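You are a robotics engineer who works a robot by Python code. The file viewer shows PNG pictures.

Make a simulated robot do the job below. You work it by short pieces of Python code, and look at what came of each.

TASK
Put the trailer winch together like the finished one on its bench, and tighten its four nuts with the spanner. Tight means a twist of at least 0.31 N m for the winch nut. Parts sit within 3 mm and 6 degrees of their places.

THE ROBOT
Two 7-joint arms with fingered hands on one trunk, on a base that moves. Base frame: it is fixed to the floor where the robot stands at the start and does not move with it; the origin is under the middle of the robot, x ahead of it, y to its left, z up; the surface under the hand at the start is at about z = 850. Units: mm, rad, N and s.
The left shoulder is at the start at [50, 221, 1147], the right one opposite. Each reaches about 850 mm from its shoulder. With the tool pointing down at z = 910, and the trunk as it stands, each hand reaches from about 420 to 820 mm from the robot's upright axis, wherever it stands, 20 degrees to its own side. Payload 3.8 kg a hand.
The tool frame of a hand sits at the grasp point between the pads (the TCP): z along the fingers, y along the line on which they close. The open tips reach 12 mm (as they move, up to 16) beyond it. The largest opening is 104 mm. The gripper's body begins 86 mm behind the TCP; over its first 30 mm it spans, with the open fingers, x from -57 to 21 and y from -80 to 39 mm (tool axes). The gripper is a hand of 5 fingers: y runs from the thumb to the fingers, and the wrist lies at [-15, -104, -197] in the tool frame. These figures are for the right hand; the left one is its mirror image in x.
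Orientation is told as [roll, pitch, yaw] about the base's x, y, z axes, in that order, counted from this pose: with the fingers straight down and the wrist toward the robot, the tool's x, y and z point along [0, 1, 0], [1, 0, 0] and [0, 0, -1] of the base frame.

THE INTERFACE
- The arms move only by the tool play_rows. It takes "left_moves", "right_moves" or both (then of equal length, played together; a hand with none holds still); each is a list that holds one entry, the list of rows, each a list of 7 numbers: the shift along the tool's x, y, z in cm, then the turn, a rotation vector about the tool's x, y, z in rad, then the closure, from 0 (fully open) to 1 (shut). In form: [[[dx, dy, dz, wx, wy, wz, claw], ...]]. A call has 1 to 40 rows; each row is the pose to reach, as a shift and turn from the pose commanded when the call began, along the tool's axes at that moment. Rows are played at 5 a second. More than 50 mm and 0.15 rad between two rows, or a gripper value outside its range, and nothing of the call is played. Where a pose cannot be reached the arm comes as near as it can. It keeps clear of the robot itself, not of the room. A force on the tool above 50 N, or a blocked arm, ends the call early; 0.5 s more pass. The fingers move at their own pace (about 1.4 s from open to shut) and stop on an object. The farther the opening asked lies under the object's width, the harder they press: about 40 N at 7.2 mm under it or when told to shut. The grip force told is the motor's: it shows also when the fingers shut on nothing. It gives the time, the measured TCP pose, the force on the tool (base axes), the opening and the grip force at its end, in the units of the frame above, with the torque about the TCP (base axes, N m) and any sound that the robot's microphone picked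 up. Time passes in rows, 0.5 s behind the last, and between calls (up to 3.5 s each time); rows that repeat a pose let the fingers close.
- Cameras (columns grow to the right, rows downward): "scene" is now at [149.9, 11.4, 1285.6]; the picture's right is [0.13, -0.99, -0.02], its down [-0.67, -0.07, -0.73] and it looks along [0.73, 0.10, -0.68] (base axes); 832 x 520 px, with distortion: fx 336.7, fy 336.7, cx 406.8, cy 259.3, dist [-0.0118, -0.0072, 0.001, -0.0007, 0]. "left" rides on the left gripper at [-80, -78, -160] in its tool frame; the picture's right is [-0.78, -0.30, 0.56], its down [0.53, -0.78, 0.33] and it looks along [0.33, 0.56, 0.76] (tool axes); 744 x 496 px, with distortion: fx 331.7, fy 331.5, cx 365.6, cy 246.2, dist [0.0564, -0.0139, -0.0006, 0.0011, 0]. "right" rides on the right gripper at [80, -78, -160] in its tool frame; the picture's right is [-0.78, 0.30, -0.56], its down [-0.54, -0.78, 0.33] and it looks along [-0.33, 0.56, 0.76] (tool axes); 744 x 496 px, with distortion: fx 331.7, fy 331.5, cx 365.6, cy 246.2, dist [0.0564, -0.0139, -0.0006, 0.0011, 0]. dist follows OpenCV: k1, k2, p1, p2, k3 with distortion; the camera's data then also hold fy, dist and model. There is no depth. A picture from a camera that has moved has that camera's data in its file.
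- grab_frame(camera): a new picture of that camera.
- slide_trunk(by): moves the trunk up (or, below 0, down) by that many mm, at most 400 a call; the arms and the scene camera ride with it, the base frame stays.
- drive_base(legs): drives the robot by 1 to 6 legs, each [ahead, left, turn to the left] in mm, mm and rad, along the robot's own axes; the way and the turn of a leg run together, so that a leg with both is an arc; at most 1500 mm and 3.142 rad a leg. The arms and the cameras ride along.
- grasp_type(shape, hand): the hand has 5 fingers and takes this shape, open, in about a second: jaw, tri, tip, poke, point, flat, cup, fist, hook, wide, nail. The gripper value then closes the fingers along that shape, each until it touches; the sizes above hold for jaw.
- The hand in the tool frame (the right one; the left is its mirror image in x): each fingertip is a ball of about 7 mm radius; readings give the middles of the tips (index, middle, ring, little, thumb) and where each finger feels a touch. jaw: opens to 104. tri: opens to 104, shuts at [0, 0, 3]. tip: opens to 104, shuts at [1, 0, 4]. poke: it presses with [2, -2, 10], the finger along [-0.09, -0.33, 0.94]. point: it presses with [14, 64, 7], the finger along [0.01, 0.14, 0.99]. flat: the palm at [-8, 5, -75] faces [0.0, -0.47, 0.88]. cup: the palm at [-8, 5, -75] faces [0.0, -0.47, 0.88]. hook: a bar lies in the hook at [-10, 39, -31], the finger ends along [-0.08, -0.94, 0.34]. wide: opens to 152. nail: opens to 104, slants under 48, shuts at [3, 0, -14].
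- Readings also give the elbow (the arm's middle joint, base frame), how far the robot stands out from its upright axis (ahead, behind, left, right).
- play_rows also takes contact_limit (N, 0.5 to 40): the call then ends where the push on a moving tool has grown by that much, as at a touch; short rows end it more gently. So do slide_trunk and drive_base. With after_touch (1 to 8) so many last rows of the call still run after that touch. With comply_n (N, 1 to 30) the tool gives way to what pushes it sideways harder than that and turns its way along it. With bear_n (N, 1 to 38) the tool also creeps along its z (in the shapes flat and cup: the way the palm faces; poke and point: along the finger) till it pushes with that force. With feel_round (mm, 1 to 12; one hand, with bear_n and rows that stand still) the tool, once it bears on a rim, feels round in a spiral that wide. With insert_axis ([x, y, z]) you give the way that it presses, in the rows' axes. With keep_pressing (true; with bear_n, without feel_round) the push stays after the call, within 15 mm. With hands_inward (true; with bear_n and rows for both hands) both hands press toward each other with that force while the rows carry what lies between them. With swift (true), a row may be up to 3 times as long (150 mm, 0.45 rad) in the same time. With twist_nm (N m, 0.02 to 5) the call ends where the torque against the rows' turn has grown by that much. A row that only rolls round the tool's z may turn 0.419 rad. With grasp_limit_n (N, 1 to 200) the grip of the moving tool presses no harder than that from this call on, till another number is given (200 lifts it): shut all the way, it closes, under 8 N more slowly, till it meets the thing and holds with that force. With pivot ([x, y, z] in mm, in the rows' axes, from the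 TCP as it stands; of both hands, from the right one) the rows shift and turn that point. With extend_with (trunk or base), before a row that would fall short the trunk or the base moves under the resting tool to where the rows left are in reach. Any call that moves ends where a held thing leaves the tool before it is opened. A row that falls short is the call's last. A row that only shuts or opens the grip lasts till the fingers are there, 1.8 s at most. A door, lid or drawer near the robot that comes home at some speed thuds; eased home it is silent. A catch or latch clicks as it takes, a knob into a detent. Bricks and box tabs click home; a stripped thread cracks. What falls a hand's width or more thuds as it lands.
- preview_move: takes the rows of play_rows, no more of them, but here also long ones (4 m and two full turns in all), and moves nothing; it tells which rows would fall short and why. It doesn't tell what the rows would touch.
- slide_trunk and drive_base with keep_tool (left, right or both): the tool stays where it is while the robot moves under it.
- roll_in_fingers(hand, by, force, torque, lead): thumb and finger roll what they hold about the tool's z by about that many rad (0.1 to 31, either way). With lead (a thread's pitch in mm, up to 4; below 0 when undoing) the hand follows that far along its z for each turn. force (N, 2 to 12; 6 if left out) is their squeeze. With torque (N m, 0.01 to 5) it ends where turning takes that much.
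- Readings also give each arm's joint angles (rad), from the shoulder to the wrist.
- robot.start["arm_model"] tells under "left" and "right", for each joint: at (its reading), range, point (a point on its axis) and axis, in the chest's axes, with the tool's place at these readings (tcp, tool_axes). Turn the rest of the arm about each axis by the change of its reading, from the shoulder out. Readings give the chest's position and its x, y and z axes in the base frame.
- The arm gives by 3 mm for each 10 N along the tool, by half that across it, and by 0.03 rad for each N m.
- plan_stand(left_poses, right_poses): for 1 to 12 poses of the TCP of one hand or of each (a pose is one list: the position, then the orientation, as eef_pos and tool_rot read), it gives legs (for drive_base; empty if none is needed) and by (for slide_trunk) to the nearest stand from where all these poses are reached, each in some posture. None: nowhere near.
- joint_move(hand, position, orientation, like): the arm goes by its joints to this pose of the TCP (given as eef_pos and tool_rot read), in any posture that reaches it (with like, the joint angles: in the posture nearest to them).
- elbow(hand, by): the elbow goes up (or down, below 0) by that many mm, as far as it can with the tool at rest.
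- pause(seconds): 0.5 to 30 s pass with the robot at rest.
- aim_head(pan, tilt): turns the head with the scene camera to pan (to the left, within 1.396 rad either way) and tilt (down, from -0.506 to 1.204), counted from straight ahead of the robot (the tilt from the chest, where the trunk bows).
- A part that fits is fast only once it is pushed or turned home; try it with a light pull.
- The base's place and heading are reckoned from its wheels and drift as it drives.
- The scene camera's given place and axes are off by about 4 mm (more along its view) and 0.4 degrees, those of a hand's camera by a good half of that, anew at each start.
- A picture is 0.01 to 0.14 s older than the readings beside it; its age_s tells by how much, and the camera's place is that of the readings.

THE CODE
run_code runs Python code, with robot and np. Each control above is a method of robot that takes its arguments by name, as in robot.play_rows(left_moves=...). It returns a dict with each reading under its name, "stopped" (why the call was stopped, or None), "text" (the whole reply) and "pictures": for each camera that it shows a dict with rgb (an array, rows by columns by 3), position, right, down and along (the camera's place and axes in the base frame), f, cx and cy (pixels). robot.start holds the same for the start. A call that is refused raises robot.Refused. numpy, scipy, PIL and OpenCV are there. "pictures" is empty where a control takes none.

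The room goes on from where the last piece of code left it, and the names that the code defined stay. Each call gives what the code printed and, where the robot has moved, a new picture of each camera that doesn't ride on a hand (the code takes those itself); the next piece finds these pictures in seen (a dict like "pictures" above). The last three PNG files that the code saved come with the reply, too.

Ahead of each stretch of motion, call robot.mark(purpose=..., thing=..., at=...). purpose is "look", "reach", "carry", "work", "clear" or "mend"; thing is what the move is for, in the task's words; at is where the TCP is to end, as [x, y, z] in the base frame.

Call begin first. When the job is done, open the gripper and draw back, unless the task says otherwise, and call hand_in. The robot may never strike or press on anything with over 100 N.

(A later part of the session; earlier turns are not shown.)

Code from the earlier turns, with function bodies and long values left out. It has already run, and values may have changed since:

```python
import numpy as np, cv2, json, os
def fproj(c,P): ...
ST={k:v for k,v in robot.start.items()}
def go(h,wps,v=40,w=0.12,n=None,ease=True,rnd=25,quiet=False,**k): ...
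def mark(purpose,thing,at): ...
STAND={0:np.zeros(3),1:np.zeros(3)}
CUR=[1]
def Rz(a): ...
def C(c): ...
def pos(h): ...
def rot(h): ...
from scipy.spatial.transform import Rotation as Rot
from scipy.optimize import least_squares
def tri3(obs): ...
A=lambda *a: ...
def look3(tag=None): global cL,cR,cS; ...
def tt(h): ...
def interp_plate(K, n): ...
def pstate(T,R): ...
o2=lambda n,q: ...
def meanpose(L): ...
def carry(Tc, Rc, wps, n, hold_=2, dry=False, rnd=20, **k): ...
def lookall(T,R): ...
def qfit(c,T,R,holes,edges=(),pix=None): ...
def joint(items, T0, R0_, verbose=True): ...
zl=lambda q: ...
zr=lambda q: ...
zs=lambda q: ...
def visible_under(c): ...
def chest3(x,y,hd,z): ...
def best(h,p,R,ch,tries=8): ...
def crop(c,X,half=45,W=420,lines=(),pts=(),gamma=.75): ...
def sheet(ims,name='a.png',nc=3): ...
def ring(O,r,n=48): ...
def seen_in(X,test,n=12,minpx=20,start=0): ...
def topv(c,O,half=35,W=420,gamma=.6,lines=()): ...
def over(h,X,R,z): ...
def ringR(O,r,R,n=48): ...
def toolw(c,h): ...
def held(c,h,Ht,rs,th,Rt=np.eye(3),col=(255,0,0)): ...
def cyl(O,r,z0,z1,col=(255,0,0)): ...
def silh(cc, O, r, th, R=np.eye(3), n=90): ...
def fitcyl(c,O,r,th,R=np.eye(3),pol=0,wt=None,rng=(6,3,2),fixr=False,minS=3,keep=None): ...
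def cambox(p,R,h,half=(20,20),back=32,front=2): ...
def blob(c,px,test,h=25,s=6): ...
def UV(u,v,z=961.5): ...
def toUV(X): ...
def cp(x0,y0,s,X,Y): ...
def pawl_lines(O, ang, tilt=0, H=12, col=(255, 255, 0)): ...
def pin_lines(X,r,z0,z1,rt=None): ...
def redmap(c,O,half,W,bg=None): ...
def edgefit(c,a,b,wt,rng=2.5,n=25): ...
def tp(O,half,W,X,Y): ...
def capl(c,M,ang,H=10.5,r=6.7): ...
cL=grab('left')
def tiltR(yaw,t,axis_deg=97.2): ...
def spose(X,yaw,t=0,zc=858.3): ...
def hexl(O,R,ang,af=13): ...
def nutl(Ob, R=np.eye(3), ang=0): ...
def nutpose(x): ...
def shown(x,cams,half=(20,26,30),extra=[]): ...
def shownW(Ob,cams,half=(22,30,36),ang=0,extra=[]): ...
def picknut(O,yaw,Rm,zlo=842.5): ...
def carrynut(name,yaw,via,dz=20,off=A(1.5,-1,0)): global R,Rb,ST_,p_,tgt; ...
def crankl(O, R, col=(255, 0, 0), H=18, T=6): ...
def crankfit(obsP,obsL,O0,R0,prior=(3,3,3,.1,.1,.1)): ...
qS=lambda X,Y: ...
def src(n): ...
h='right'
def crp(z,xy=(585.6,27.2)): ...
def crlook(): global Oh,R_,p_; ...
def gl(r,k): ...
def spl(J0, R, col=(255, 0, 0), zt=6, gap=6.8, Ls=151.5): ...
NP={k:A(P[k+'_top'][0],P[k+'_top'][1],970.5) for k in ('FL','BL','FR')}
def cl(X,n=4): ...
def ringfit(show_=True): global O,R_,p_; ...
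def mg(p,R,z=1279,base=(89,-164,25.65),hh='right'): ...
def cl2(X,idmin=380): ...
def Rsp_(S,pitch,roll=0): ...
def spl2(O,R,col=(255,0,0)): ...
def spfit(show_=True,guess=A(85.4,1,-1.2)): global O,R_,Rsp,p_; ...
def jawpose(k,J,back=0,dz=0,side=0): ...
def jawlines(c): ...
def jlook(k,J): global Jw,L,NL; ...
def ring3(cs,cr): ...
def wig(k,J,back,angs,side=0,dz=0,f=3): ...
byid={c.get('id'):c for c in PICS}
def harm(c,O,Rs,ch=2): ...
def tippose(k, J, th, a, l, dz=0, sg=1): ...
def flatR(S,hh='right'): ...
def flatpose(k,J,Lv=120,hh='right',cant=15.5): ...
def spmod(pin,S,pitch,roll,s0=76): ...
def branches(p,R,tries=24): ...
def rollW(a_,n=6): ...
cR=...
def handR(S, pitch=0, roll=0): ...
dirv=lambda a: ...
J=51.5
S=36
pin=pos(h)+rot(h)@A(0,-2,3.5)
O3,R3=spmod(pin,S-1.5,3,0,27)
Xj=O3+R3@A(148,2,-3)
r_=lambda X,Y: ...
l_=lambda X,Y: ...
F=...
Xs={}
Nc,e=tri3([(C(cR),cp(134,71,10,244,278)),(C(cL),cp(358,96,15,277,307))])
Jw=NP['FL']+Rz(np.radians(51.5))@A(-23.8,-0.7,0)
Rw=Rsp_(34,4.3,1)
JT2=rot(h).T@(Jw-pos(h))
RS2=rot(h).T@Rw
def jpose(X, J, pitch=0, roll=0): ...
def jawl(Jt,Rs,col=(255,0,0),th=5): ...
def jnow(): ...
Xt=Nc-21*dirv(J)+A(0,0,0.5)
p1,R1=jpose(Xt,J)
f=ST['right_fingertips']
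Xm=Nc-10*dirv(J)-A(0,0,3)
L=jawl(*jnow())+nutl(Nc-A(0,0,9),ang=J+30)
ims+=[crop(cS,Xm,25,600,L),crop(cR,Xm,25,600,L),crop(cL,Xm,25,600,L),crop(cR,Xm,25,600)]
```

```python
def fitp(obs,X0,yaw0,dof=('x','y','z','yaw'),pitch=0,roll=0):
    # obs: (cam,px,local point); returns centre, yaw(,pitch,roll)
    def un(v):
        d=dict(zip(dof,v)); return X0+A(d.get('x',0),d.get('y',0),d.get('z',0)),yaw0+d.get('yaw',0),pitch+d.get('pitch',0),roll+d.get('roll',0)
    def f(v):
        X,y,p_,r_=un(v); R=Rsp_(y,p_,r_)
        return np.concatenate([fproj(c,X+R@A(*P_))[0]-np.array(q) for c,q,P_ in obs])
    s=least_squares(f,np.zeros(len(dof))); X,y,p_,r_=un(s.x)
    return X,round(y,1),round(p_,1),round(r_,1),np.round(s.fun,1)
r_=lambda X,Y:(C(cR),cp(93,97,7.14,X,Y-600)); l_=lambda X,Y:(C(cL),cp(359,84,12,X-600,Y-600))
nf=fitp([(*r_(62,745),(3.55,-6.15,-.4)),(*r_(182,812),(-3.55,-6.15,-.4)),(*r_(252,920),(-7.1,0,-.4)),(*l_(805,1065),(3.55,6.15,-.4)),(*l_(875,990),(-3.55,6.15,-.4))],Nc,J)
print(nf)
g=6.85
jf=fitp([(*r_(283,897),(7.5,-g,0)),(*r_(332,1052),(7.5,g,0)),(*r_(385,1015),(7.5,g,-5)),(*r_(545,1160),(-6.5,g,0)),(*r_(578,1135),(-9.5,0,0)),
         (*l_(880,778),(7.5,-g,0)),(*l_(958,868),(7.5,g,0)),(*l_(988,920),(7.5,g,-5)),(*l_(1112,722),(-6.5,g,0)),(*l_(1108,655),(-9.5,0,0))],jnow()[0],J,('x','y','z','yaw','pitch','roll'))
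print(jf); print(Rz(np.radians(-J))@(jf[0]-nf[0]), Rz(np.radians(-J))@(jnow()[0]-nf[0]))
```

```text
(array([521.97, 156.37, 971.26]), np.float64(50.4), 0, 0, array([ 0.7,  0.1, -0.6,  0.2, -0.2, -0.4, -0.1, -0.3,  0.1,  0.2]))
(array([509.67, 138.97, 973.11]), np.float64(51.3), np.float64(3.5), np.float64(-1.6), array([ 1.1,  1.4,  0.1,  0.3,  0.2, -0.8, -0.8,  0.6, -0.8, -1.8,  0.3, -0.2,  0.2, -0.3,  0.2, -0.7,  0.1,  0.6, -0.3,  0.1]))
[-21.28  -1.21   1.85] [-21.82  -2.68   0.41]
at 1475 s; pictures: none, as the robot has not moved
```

```python
N0=nf[0].copy(); Jn=51
def loc(v): return Rz(np.radians(Jn))@A(*v)
def jshow(extra=(),half=22,name='a.png'):
    look3(); Xm=N0-6*dirv(Jn)-A(0,0,3)
    L=jawl(*jnow())+nutl(N0-A(0,0,9),ang=Jn+30)[1:2]
    sheet([crop(cR,Xm,half,600),crop(cL,Xm,half,600),crop(cS,Xm,half,600),crop(cR,Xm,half,600,L),crop(cL,Xm,half,600,L),crop(cS,Xm,half,600,L)],name,3)
    f=ST['right_fingertips']; print(tt(h),f[0],f[1],f[4]); print('model jaw',np.round(Rz(np.radians(-Jn))@(jnow()[0]-N0),2),'F',np.round(Rz(STAND[CUR[0]][2]-np.radians(Jn))@A(*ST['right_wrist_force']),1))
JT2=rot(h).T@(jf[0]-pos(h))
mark('work','front left nut',pos(h)+loc((21.3,1.2,-1.5)))
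r=go(h,[(pos(h)+loc((8.3,1.2,-1.5)),rot(h),1)],v=3,contact_limit=2.5)
jshow()
```

```text
right t 1476.3 pos [430.3, 77.0, 966.2] rot [81.9 83.9 30.8] F [0.6, 0.0, -0.9] T [-0.04, 0.01, 0.01] w 0.2 g 11.0 stopped None
   | right_touch: [[8.9, -0.3, 4.1], [-7.7, -1.8, 3.1], -, -, [-2.2, -4.4, 3.3]]
   | right joints allow a turn about the tool's z of: [1.745, -1.222]
[8.9, -0.3, 4.1] [-7.7, -1.8, 3.1] [-2.2, -4.4, 3.3] [9.0, 5.4, 3.8] [-9.2, 2.3, 2.5] [-1.1, -11.2, 2.5]
model jaw [-11.27   0.28   1.64] F [ 0.4 -0.5 -0.9]
at 1476 s; pictures: scene, a.png
```

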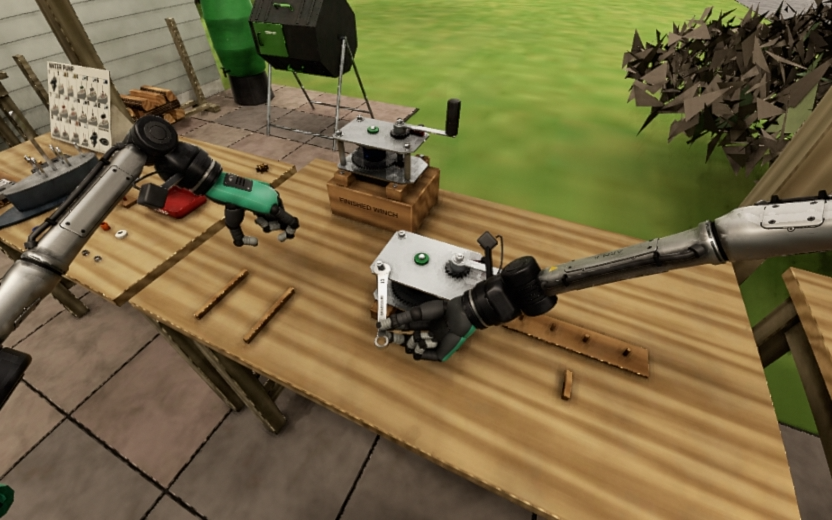

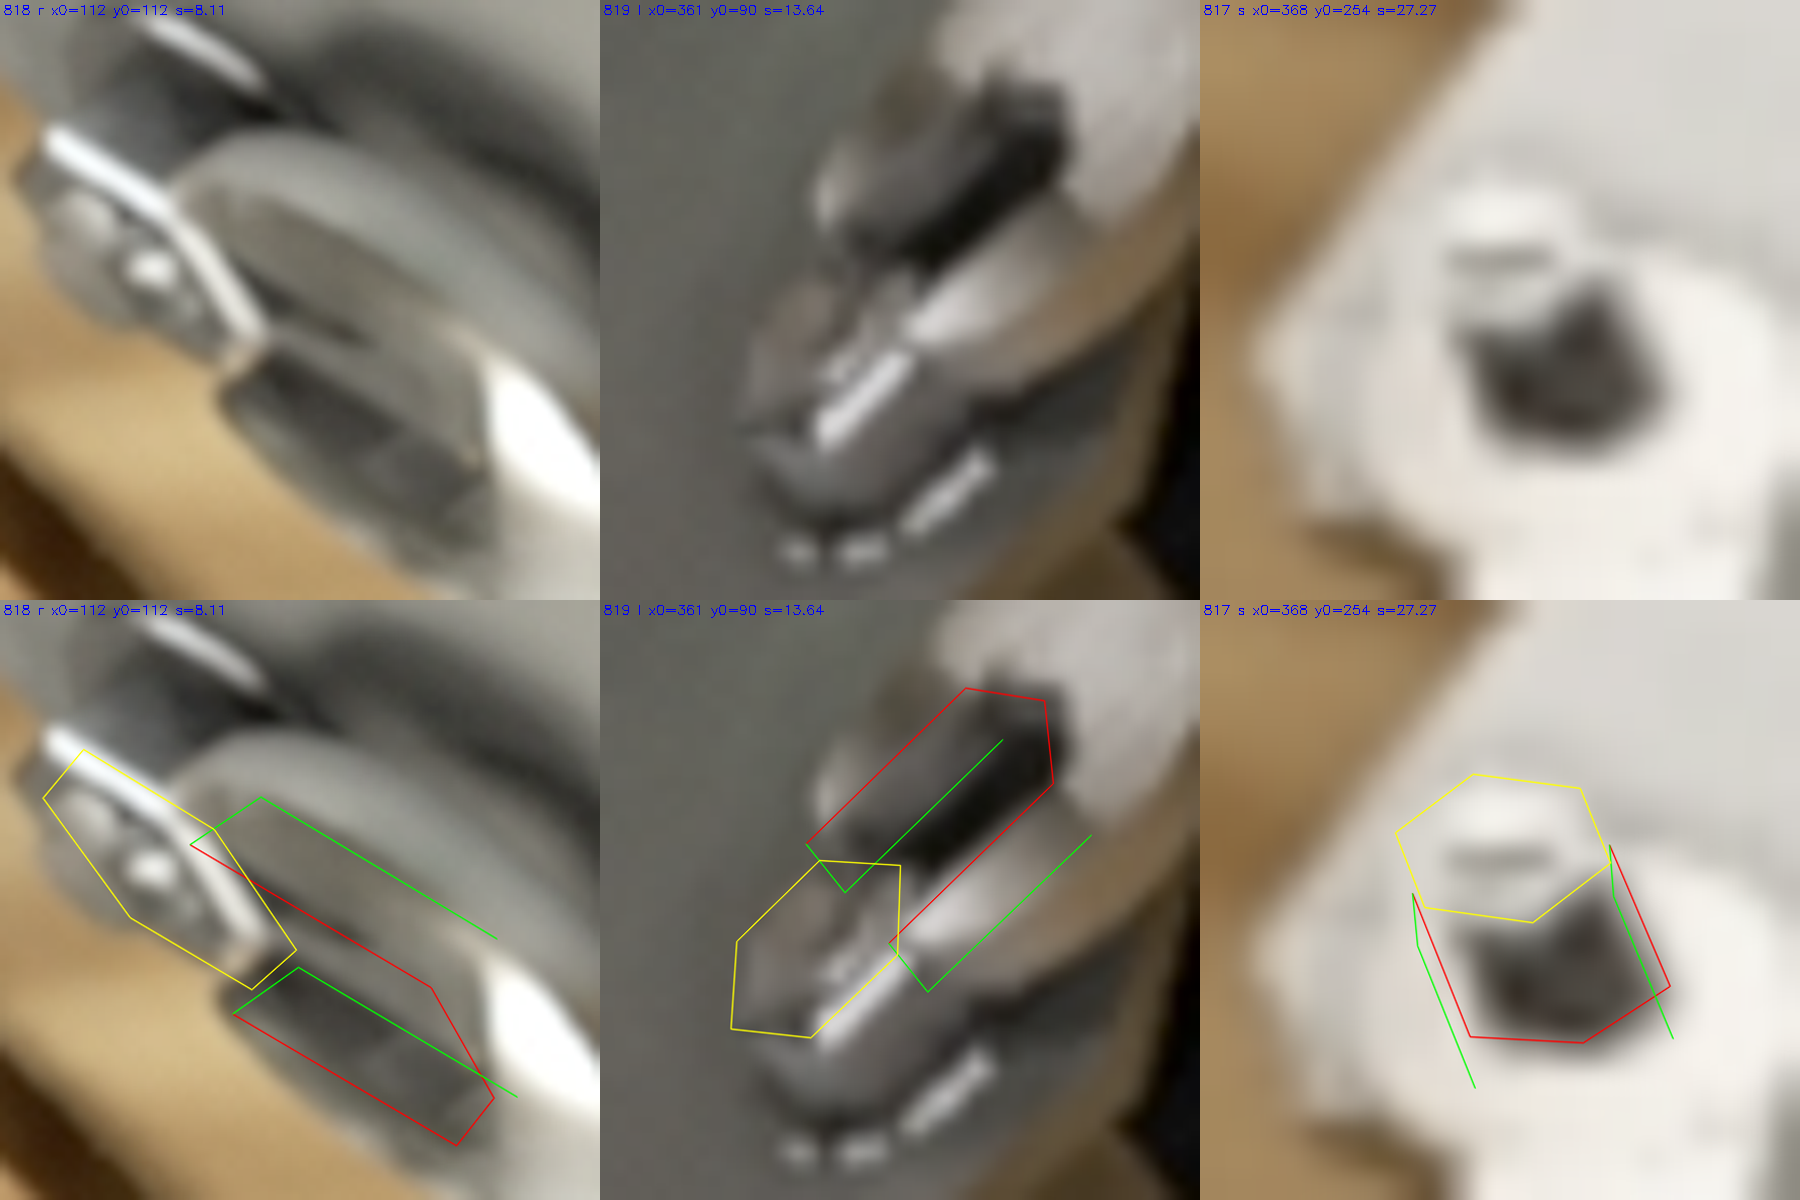

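```python
r=go(h,[(pos(h)+loc((11.5,0,-0.3)),rot(h),1)],v=1.5,contact_limit=3)
jshow()
```

```text
right t 1478.0 pos [431.4, 79.4, 964.6] rot [82.1 83.9 30.9] F [-0.7, -0.7, -1.4] T [-0.03, 0.04, -0.01] w 0.2 g 11.1 stopped stopped in row 6 (right hand): the force on the tool changed by as much as was asked; the commanded pose now lies on the row's line, as far along as the tool got
   | right_touch: [[9.0, -0.1, 3.7], [-8.9, -1.5, 2.7], -, -, [-1.9, -5.6, 3.7]]
   | right joints allow a turn about the tool's z of: [1.745, -1.222]
   | stopped in row 6 (right hand): the force on the tool changed by as much as was asked; the commanded pose now lies on the row's line, as far along as the tool got
[9.0, -0.1, 3.7] [-8.9, -1.5, 2.7] [-1.9, -5.6, 3.7] [9.0, 5.4, 3.8] [-10.4, 2.8, 3.5] [-2.7, -11.5, 2.8]
model jaw [-8.73  0.78 -0.08] F [-1.   0.1 -1.4]
at 1478 s; pictures: scene, a.png
```

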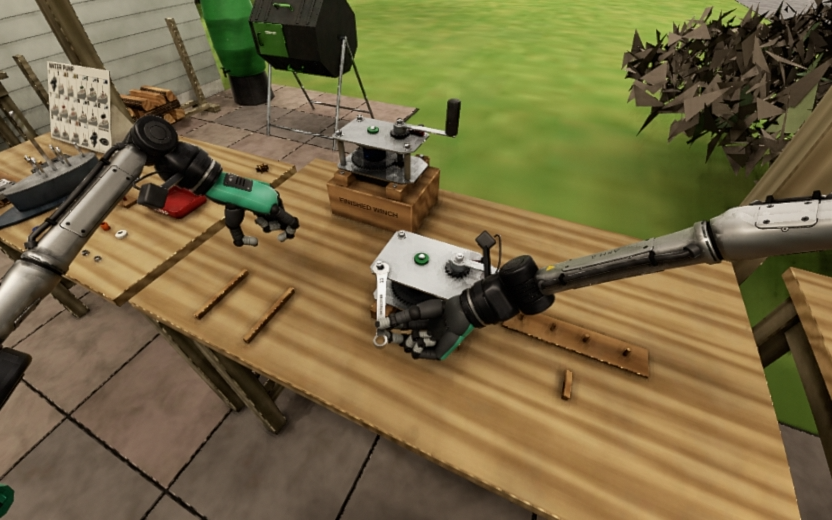

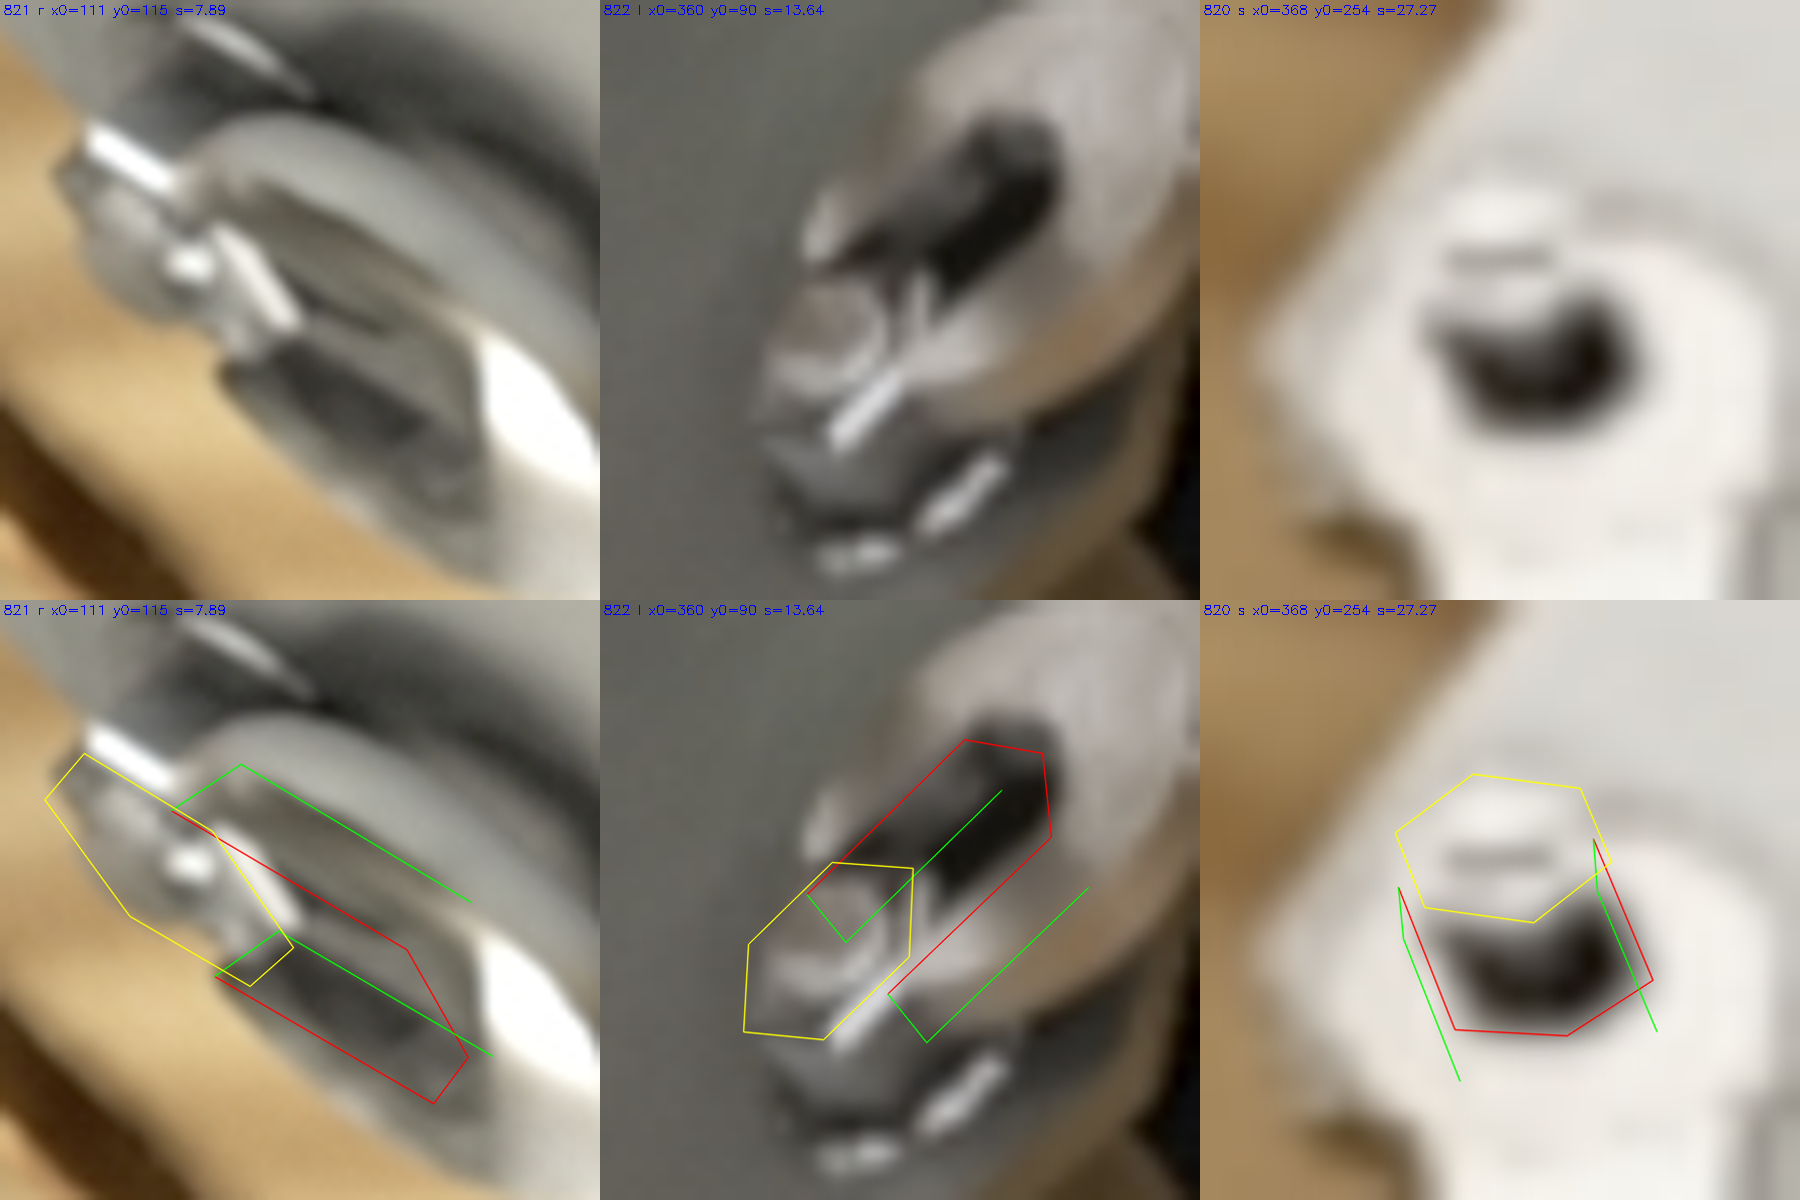

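```python
r=go(h,[(pos(h)+loc((-0.6,-4.5,0)),rot(h),1)],v=1.5,contact_limit=3)
jshow()
```

```text
right t 1479.3 pos [434.1, 76.7, 965.8] rot [82.1 83.8 31.1] F [-2.3, -2.0, -1.1] T [-0.02, 0.02, 0.01] w 0.2 g 11.2 stopped None
   | right_touch: [[9.5, -0.2, 3.9], [-9.2, -1.7, 2.1], -, -, [-2.0, -4.4, 2.9]]
   | right joints allow a turn about the tool's z of: [1.745, -1.222]
[9.5, -0.2, 3.9] [-9.2, -1.7, 2.1] [-2.0, -4.4, 2.9] [9.0, 5.4, 3.8] [-10.2, 3.5, 2.1] [-2.7, -11.5, 2.8]
model jaw [-9.14 -2.76  1.37] F [-3.   0.6 -1.1]
at 1479 s; pictures: scene, a.png
```

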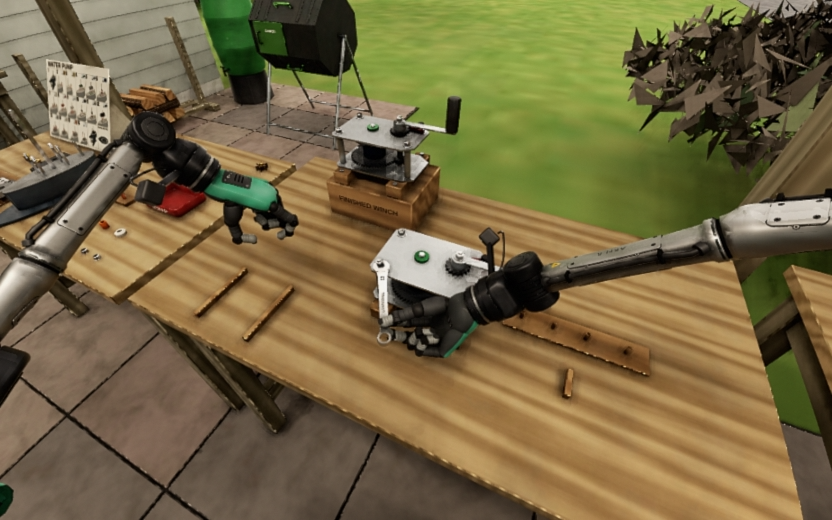

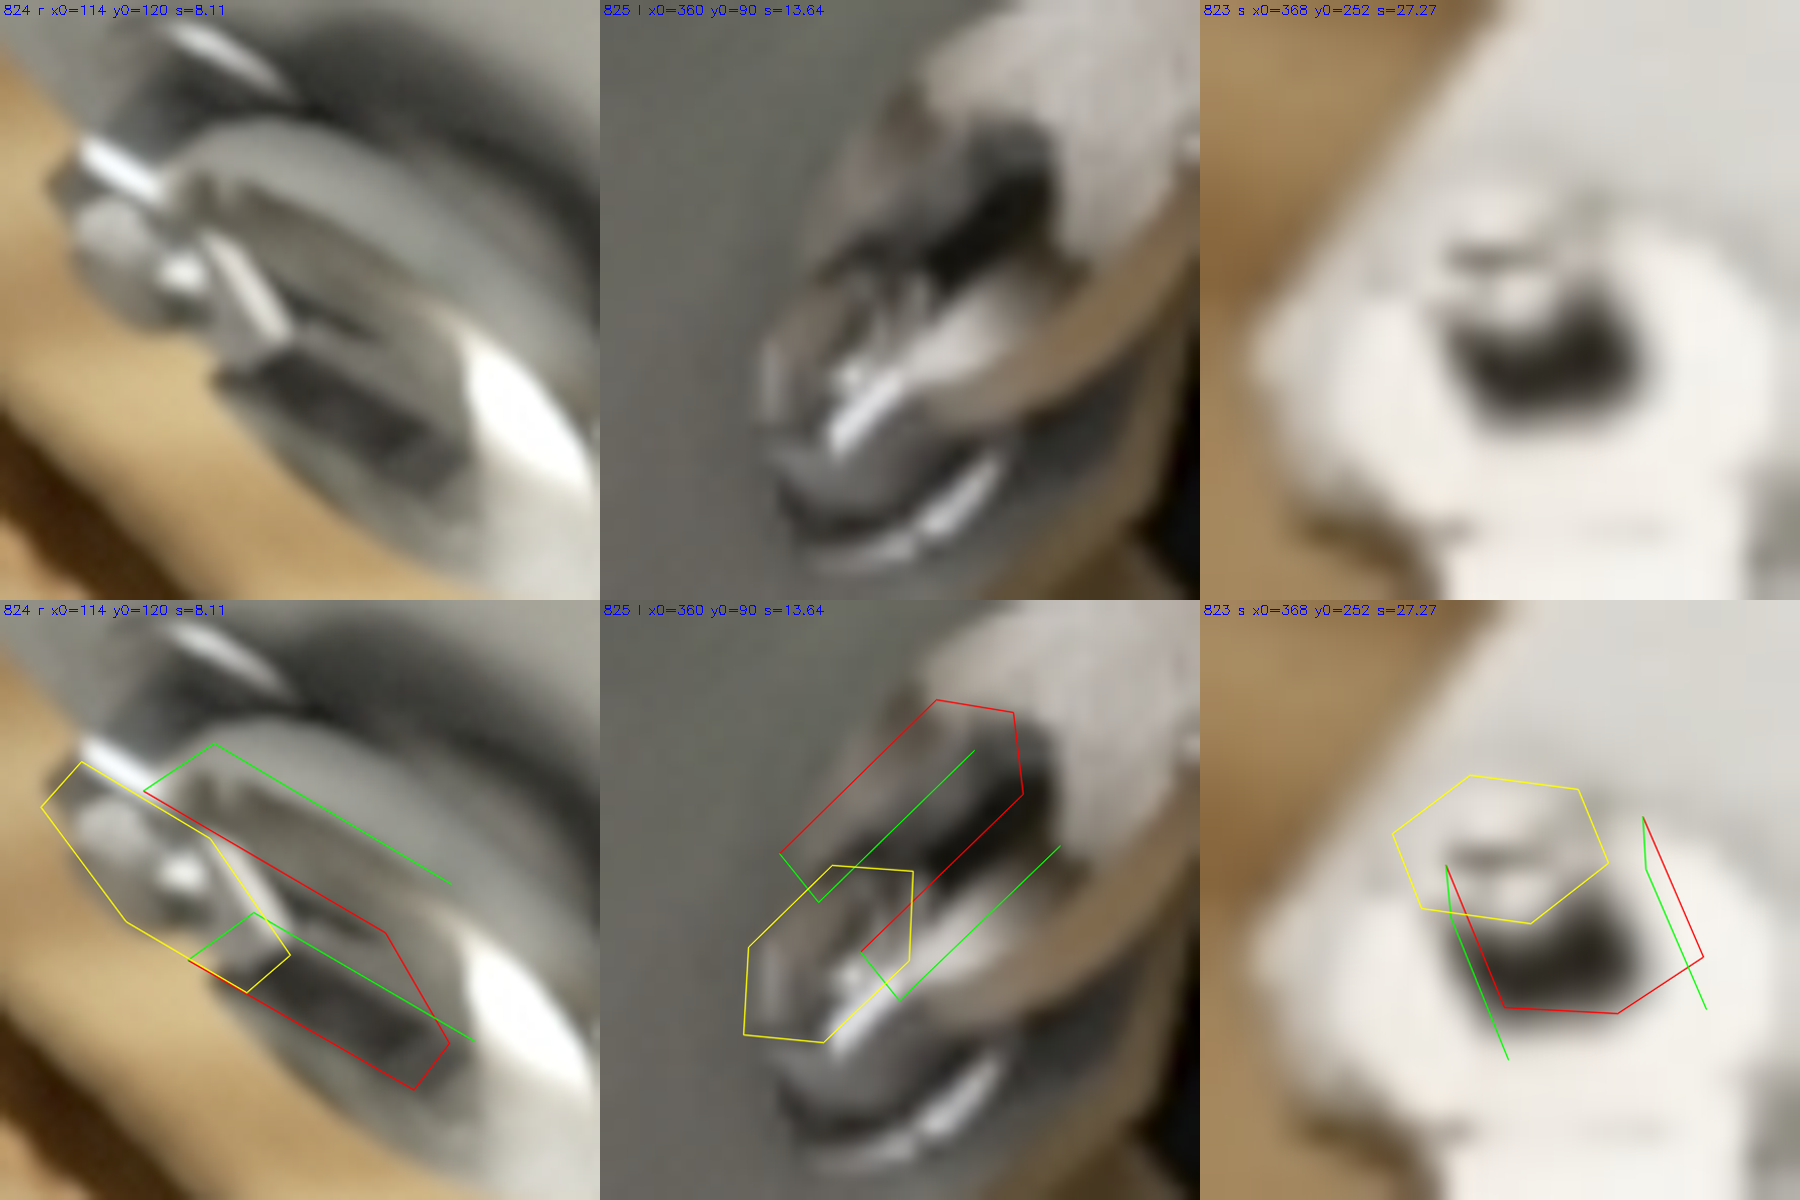

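```python
p=pos(h); R=rot(h)
r=go(h,[(p+loc((-3,3,0)),R,1),(p+loc((-2,3,11)),R,1),(p+loc((9.5,3,11)),R,1)],v=5,rnd=2,contact_limit=3)
jshow()
```

```text
right t 1481.3 pos [437.1, 85.3, 977.0] rot [82.  83.9 30.8] F [0.7, 0.0, -0.6] T [-0.06, 0.02, 0.01] w 0.2 g 10.9 stopped None
   | right_touch: [[9.1, -1.1, 3.1], [-9.0, -2.0, 3.8], -, -, [-2.4, -4.3, 3.0]]
   | right joints allow a turn about the tool's z of: [1.745, -1.222]
[9.1, -1.1, 3.1] [-9.0, -2.0, 3.8] [-2.4, -4.3, 3.0] [9.0, 5.4, 3.8] [-10.2, 3.5, 2.1] [-2.7, -11.5, 2.8]
model jaw [-0.6  -0.18 12.44] F [ 0.4 -0.6 -0.6]
at 1481 s; pictures: scene, a.png
```

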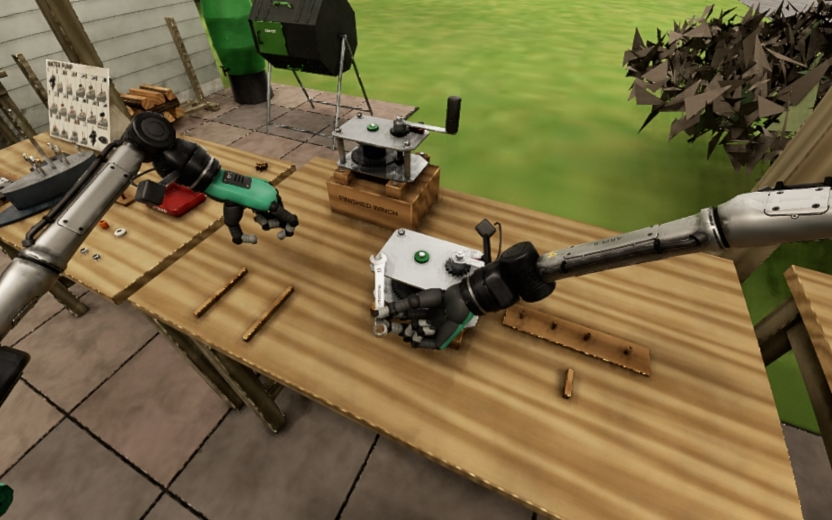

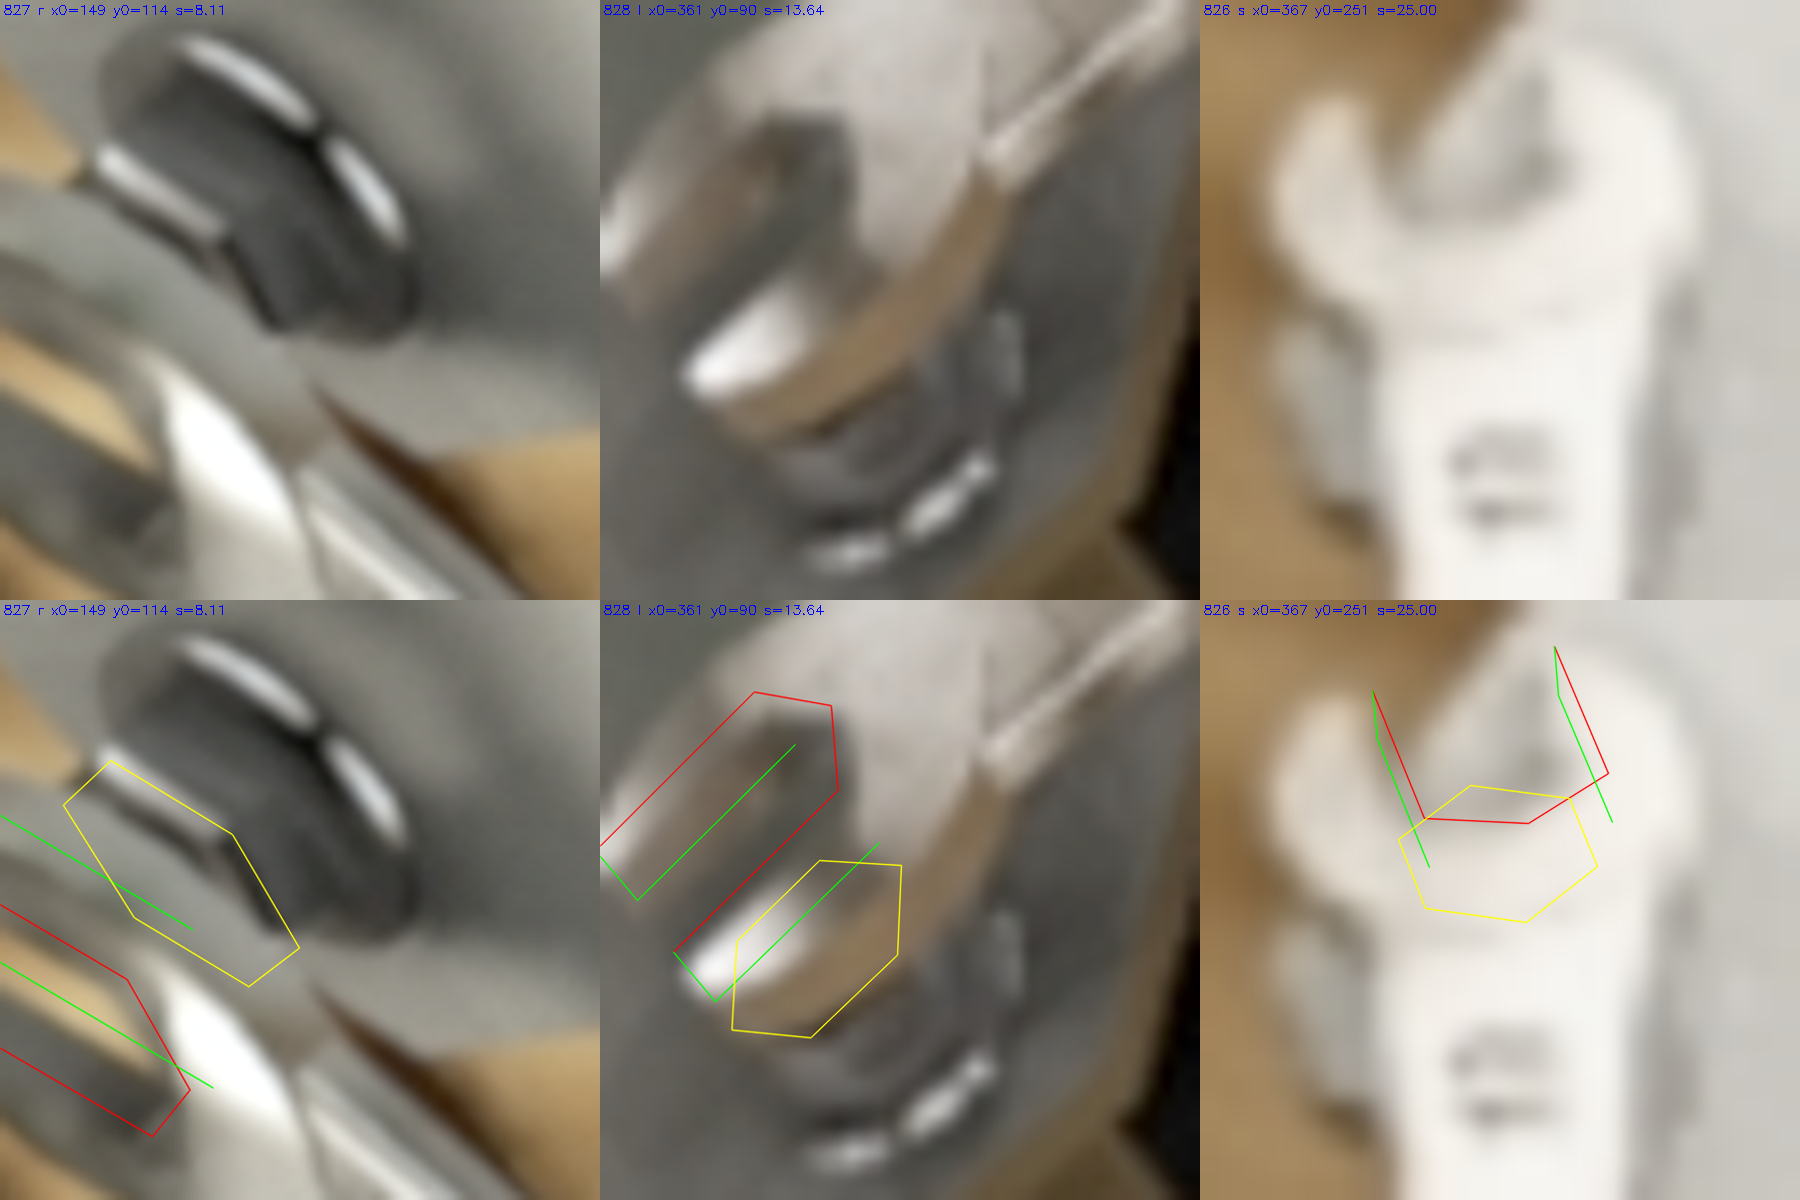

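```python
p=pos(h); R=rot(h)
r=go(h,[(p+loc((0.5,0,-13.5)),R,1)],v=3,contact_limit=3)
jshow()
```

```text
right t 1483.2 pos [438.1, 86.1, 962.5] rot [82.1 83.9 30.8] F [-0.4, -0.4, -0.6] T [0.0, 0.02, -0.03] w 0.2 g 10.6 stopped None
   | right_touch: [[9.4, -0.1, 4.5], [-9.6, -0.4, 3.3], -, -, [-2.6, -4.7, 3.4]]
   | right joints allow a turn about the tool's z of: [1.571, -1.222]
[9.4, -0.1, 4.5] [-9.6, -0.4, 3.3] [-2.6, -4.7, 3.4] [8.5, 3.5, 3.3] [-9.6, 4.0, 3.3] [-2.5, -9.5, 2.5]
model jaw [ 0.62 -0.59 -2.05] F [-0.6  0.1 -0.6]
at 1483 s; pictures: scene, a.png
```

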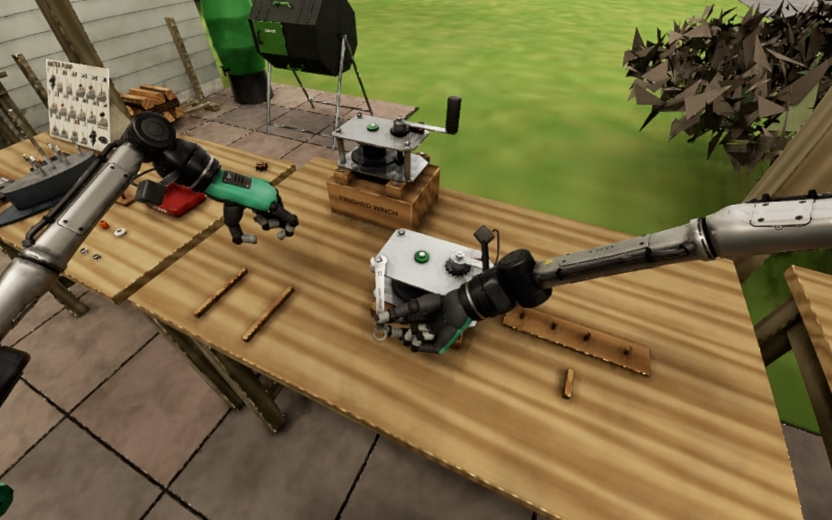

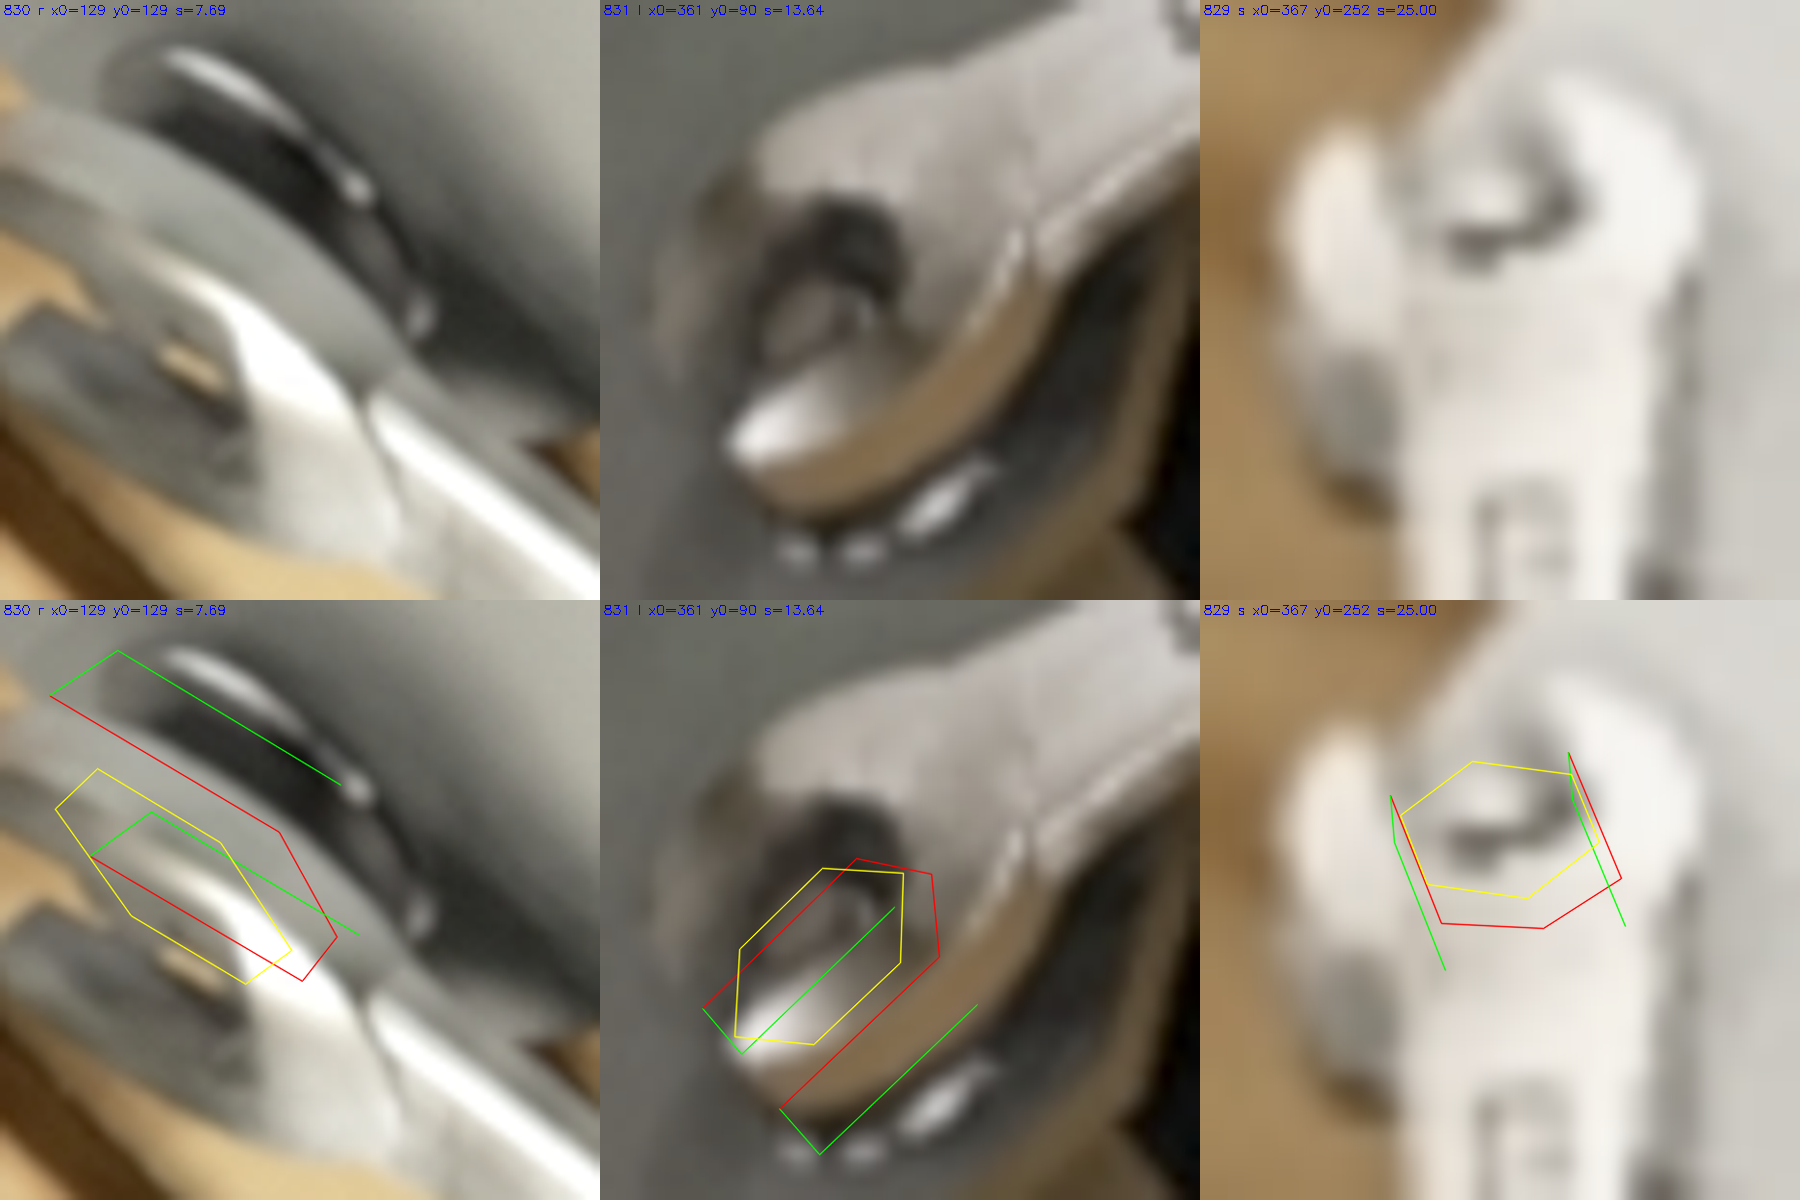

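```python
r_=lambda X,Y:(C(cR),cp(129,129,7.69,X,Y)); l_=lambda X,Y:(C(cL),cp(361,90,13.64,X-600,Y))
jf=fitp([(*r_(1,353),(7.5,g,0)),(*r_(50,305),(7.5,g,-5)),(*r_(222,485),(-6.5,g,0)),(*r_(255,455),(-9.5,0,0)),
         (*l_(730,443),(7.5,g,0)),(*l_(775,500),(7.5,g,-5)),(*l_(905,305),(-6.5,g,0)),(*l_(892,207),(-9.5,0,0))],jnow()[0],J,('x','y','z'),pitch=3)
print(jf, Rz(np.radians(-J))@(jf[0]-N0))
c0=byid(827) if callable(byid) else None
for c in (c0,):
    print(c['id'])
cR0=byid(821)
L=[(ringR(N0+A(0,0,z),4,np.eye(3)),(255,0,0)) for z in (0,2,4)]
sheet([crop(byid(815),N0,14,600,L),crop(byid(816),N0,14,600,L),crop(byid(778),NP['FR']+A(1.2,-0.8,0),14,600,[(ringR(NP['FR']+A(1.2,-0.8,z),4,np.eye(3)),(255,0,0)) for z in (0,2,4)])],'a.png',3)
```

```text
(array([520.57, 157.84, 977.08]), 51.5, 3, 0, array([-0.7,  1.4,  0.9,  1.2, -0.1, -0.4,  0.1, -2.2,  0.2,  0.3, -0.3, -0.2, -0.3, -0.6,  0.1,  0.5])) [0.28 2.01 5.82]
Traceback (most recent call last):
  File "code614", line 7, in <module>
    print(c['id'])
          ~^^^^^^
TypeError: 'NoneType' object is not subscriptable
at 1483 s; pictures: none, as the robot has not moved
```

```python
p=pos(h); R=rot(h)
Sx=Jn-15.5
def pitchby(R,deg,S_): 
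    a=dirv(S_-90); return Rot.from_rotvec(a*np.radians(deg)).as_matrix()@R
Rn=pitchby(R,-8,Sx)
r=go(h,[(p+loc((-0.5,0,6)),Rn,1)],v=3,w=0.04)
r=go(h,[(pos(h)+loc((0,-5,0)),rot(h),1)],v=0.8,ease=False)
jshow()
```

```text
right t 1484.8 pos [438.1, 86.4, 969.7] rot [ -76.4   87.9 -127.4] F [-0.8, -0.2, -0.6] T [0.01, -0.01, 0.04] w 0.2 g 11.3 stopped None
   | right_touch: [[8.1, -1.4, 4.2], [-9.3, 0.0, 3.1], -, -, [-1.7, -4.6, 3.1]]
   | right joints allow a turn about the tool's z of: [1.571, -1.396]
right t 1486.4 pos [442.2, 82.7, 967.8] rot [ -76.4   87.9 -127.4] F [0.0, -0.5, -1.0] T [-0.04, -0.02, 0.05] w 0.2 g 10.9 stopped None
   | right_touch: [[8.6, -1.3, 3.4], [-10.3, 0.6, 2.5], -, -, [-1.7, -4.6, 2.5]]
   | right joints allow a turn about the tool's z of: [1.571, -1.396]
[8.6, -1.3, 3.4] [-10.3, 0.6, 2.5] [-1.7, -4.6, 2.5] [9.1, 3.9, 3.8] [-9.0, 4.4, 2.5] [-2.5, -9.5, 2.5]
model jaw [  0.27  -5.43 -14.59] F [-0.4 -0.3 -1. ]
at 1486 s; pictures: scene, a.png
```

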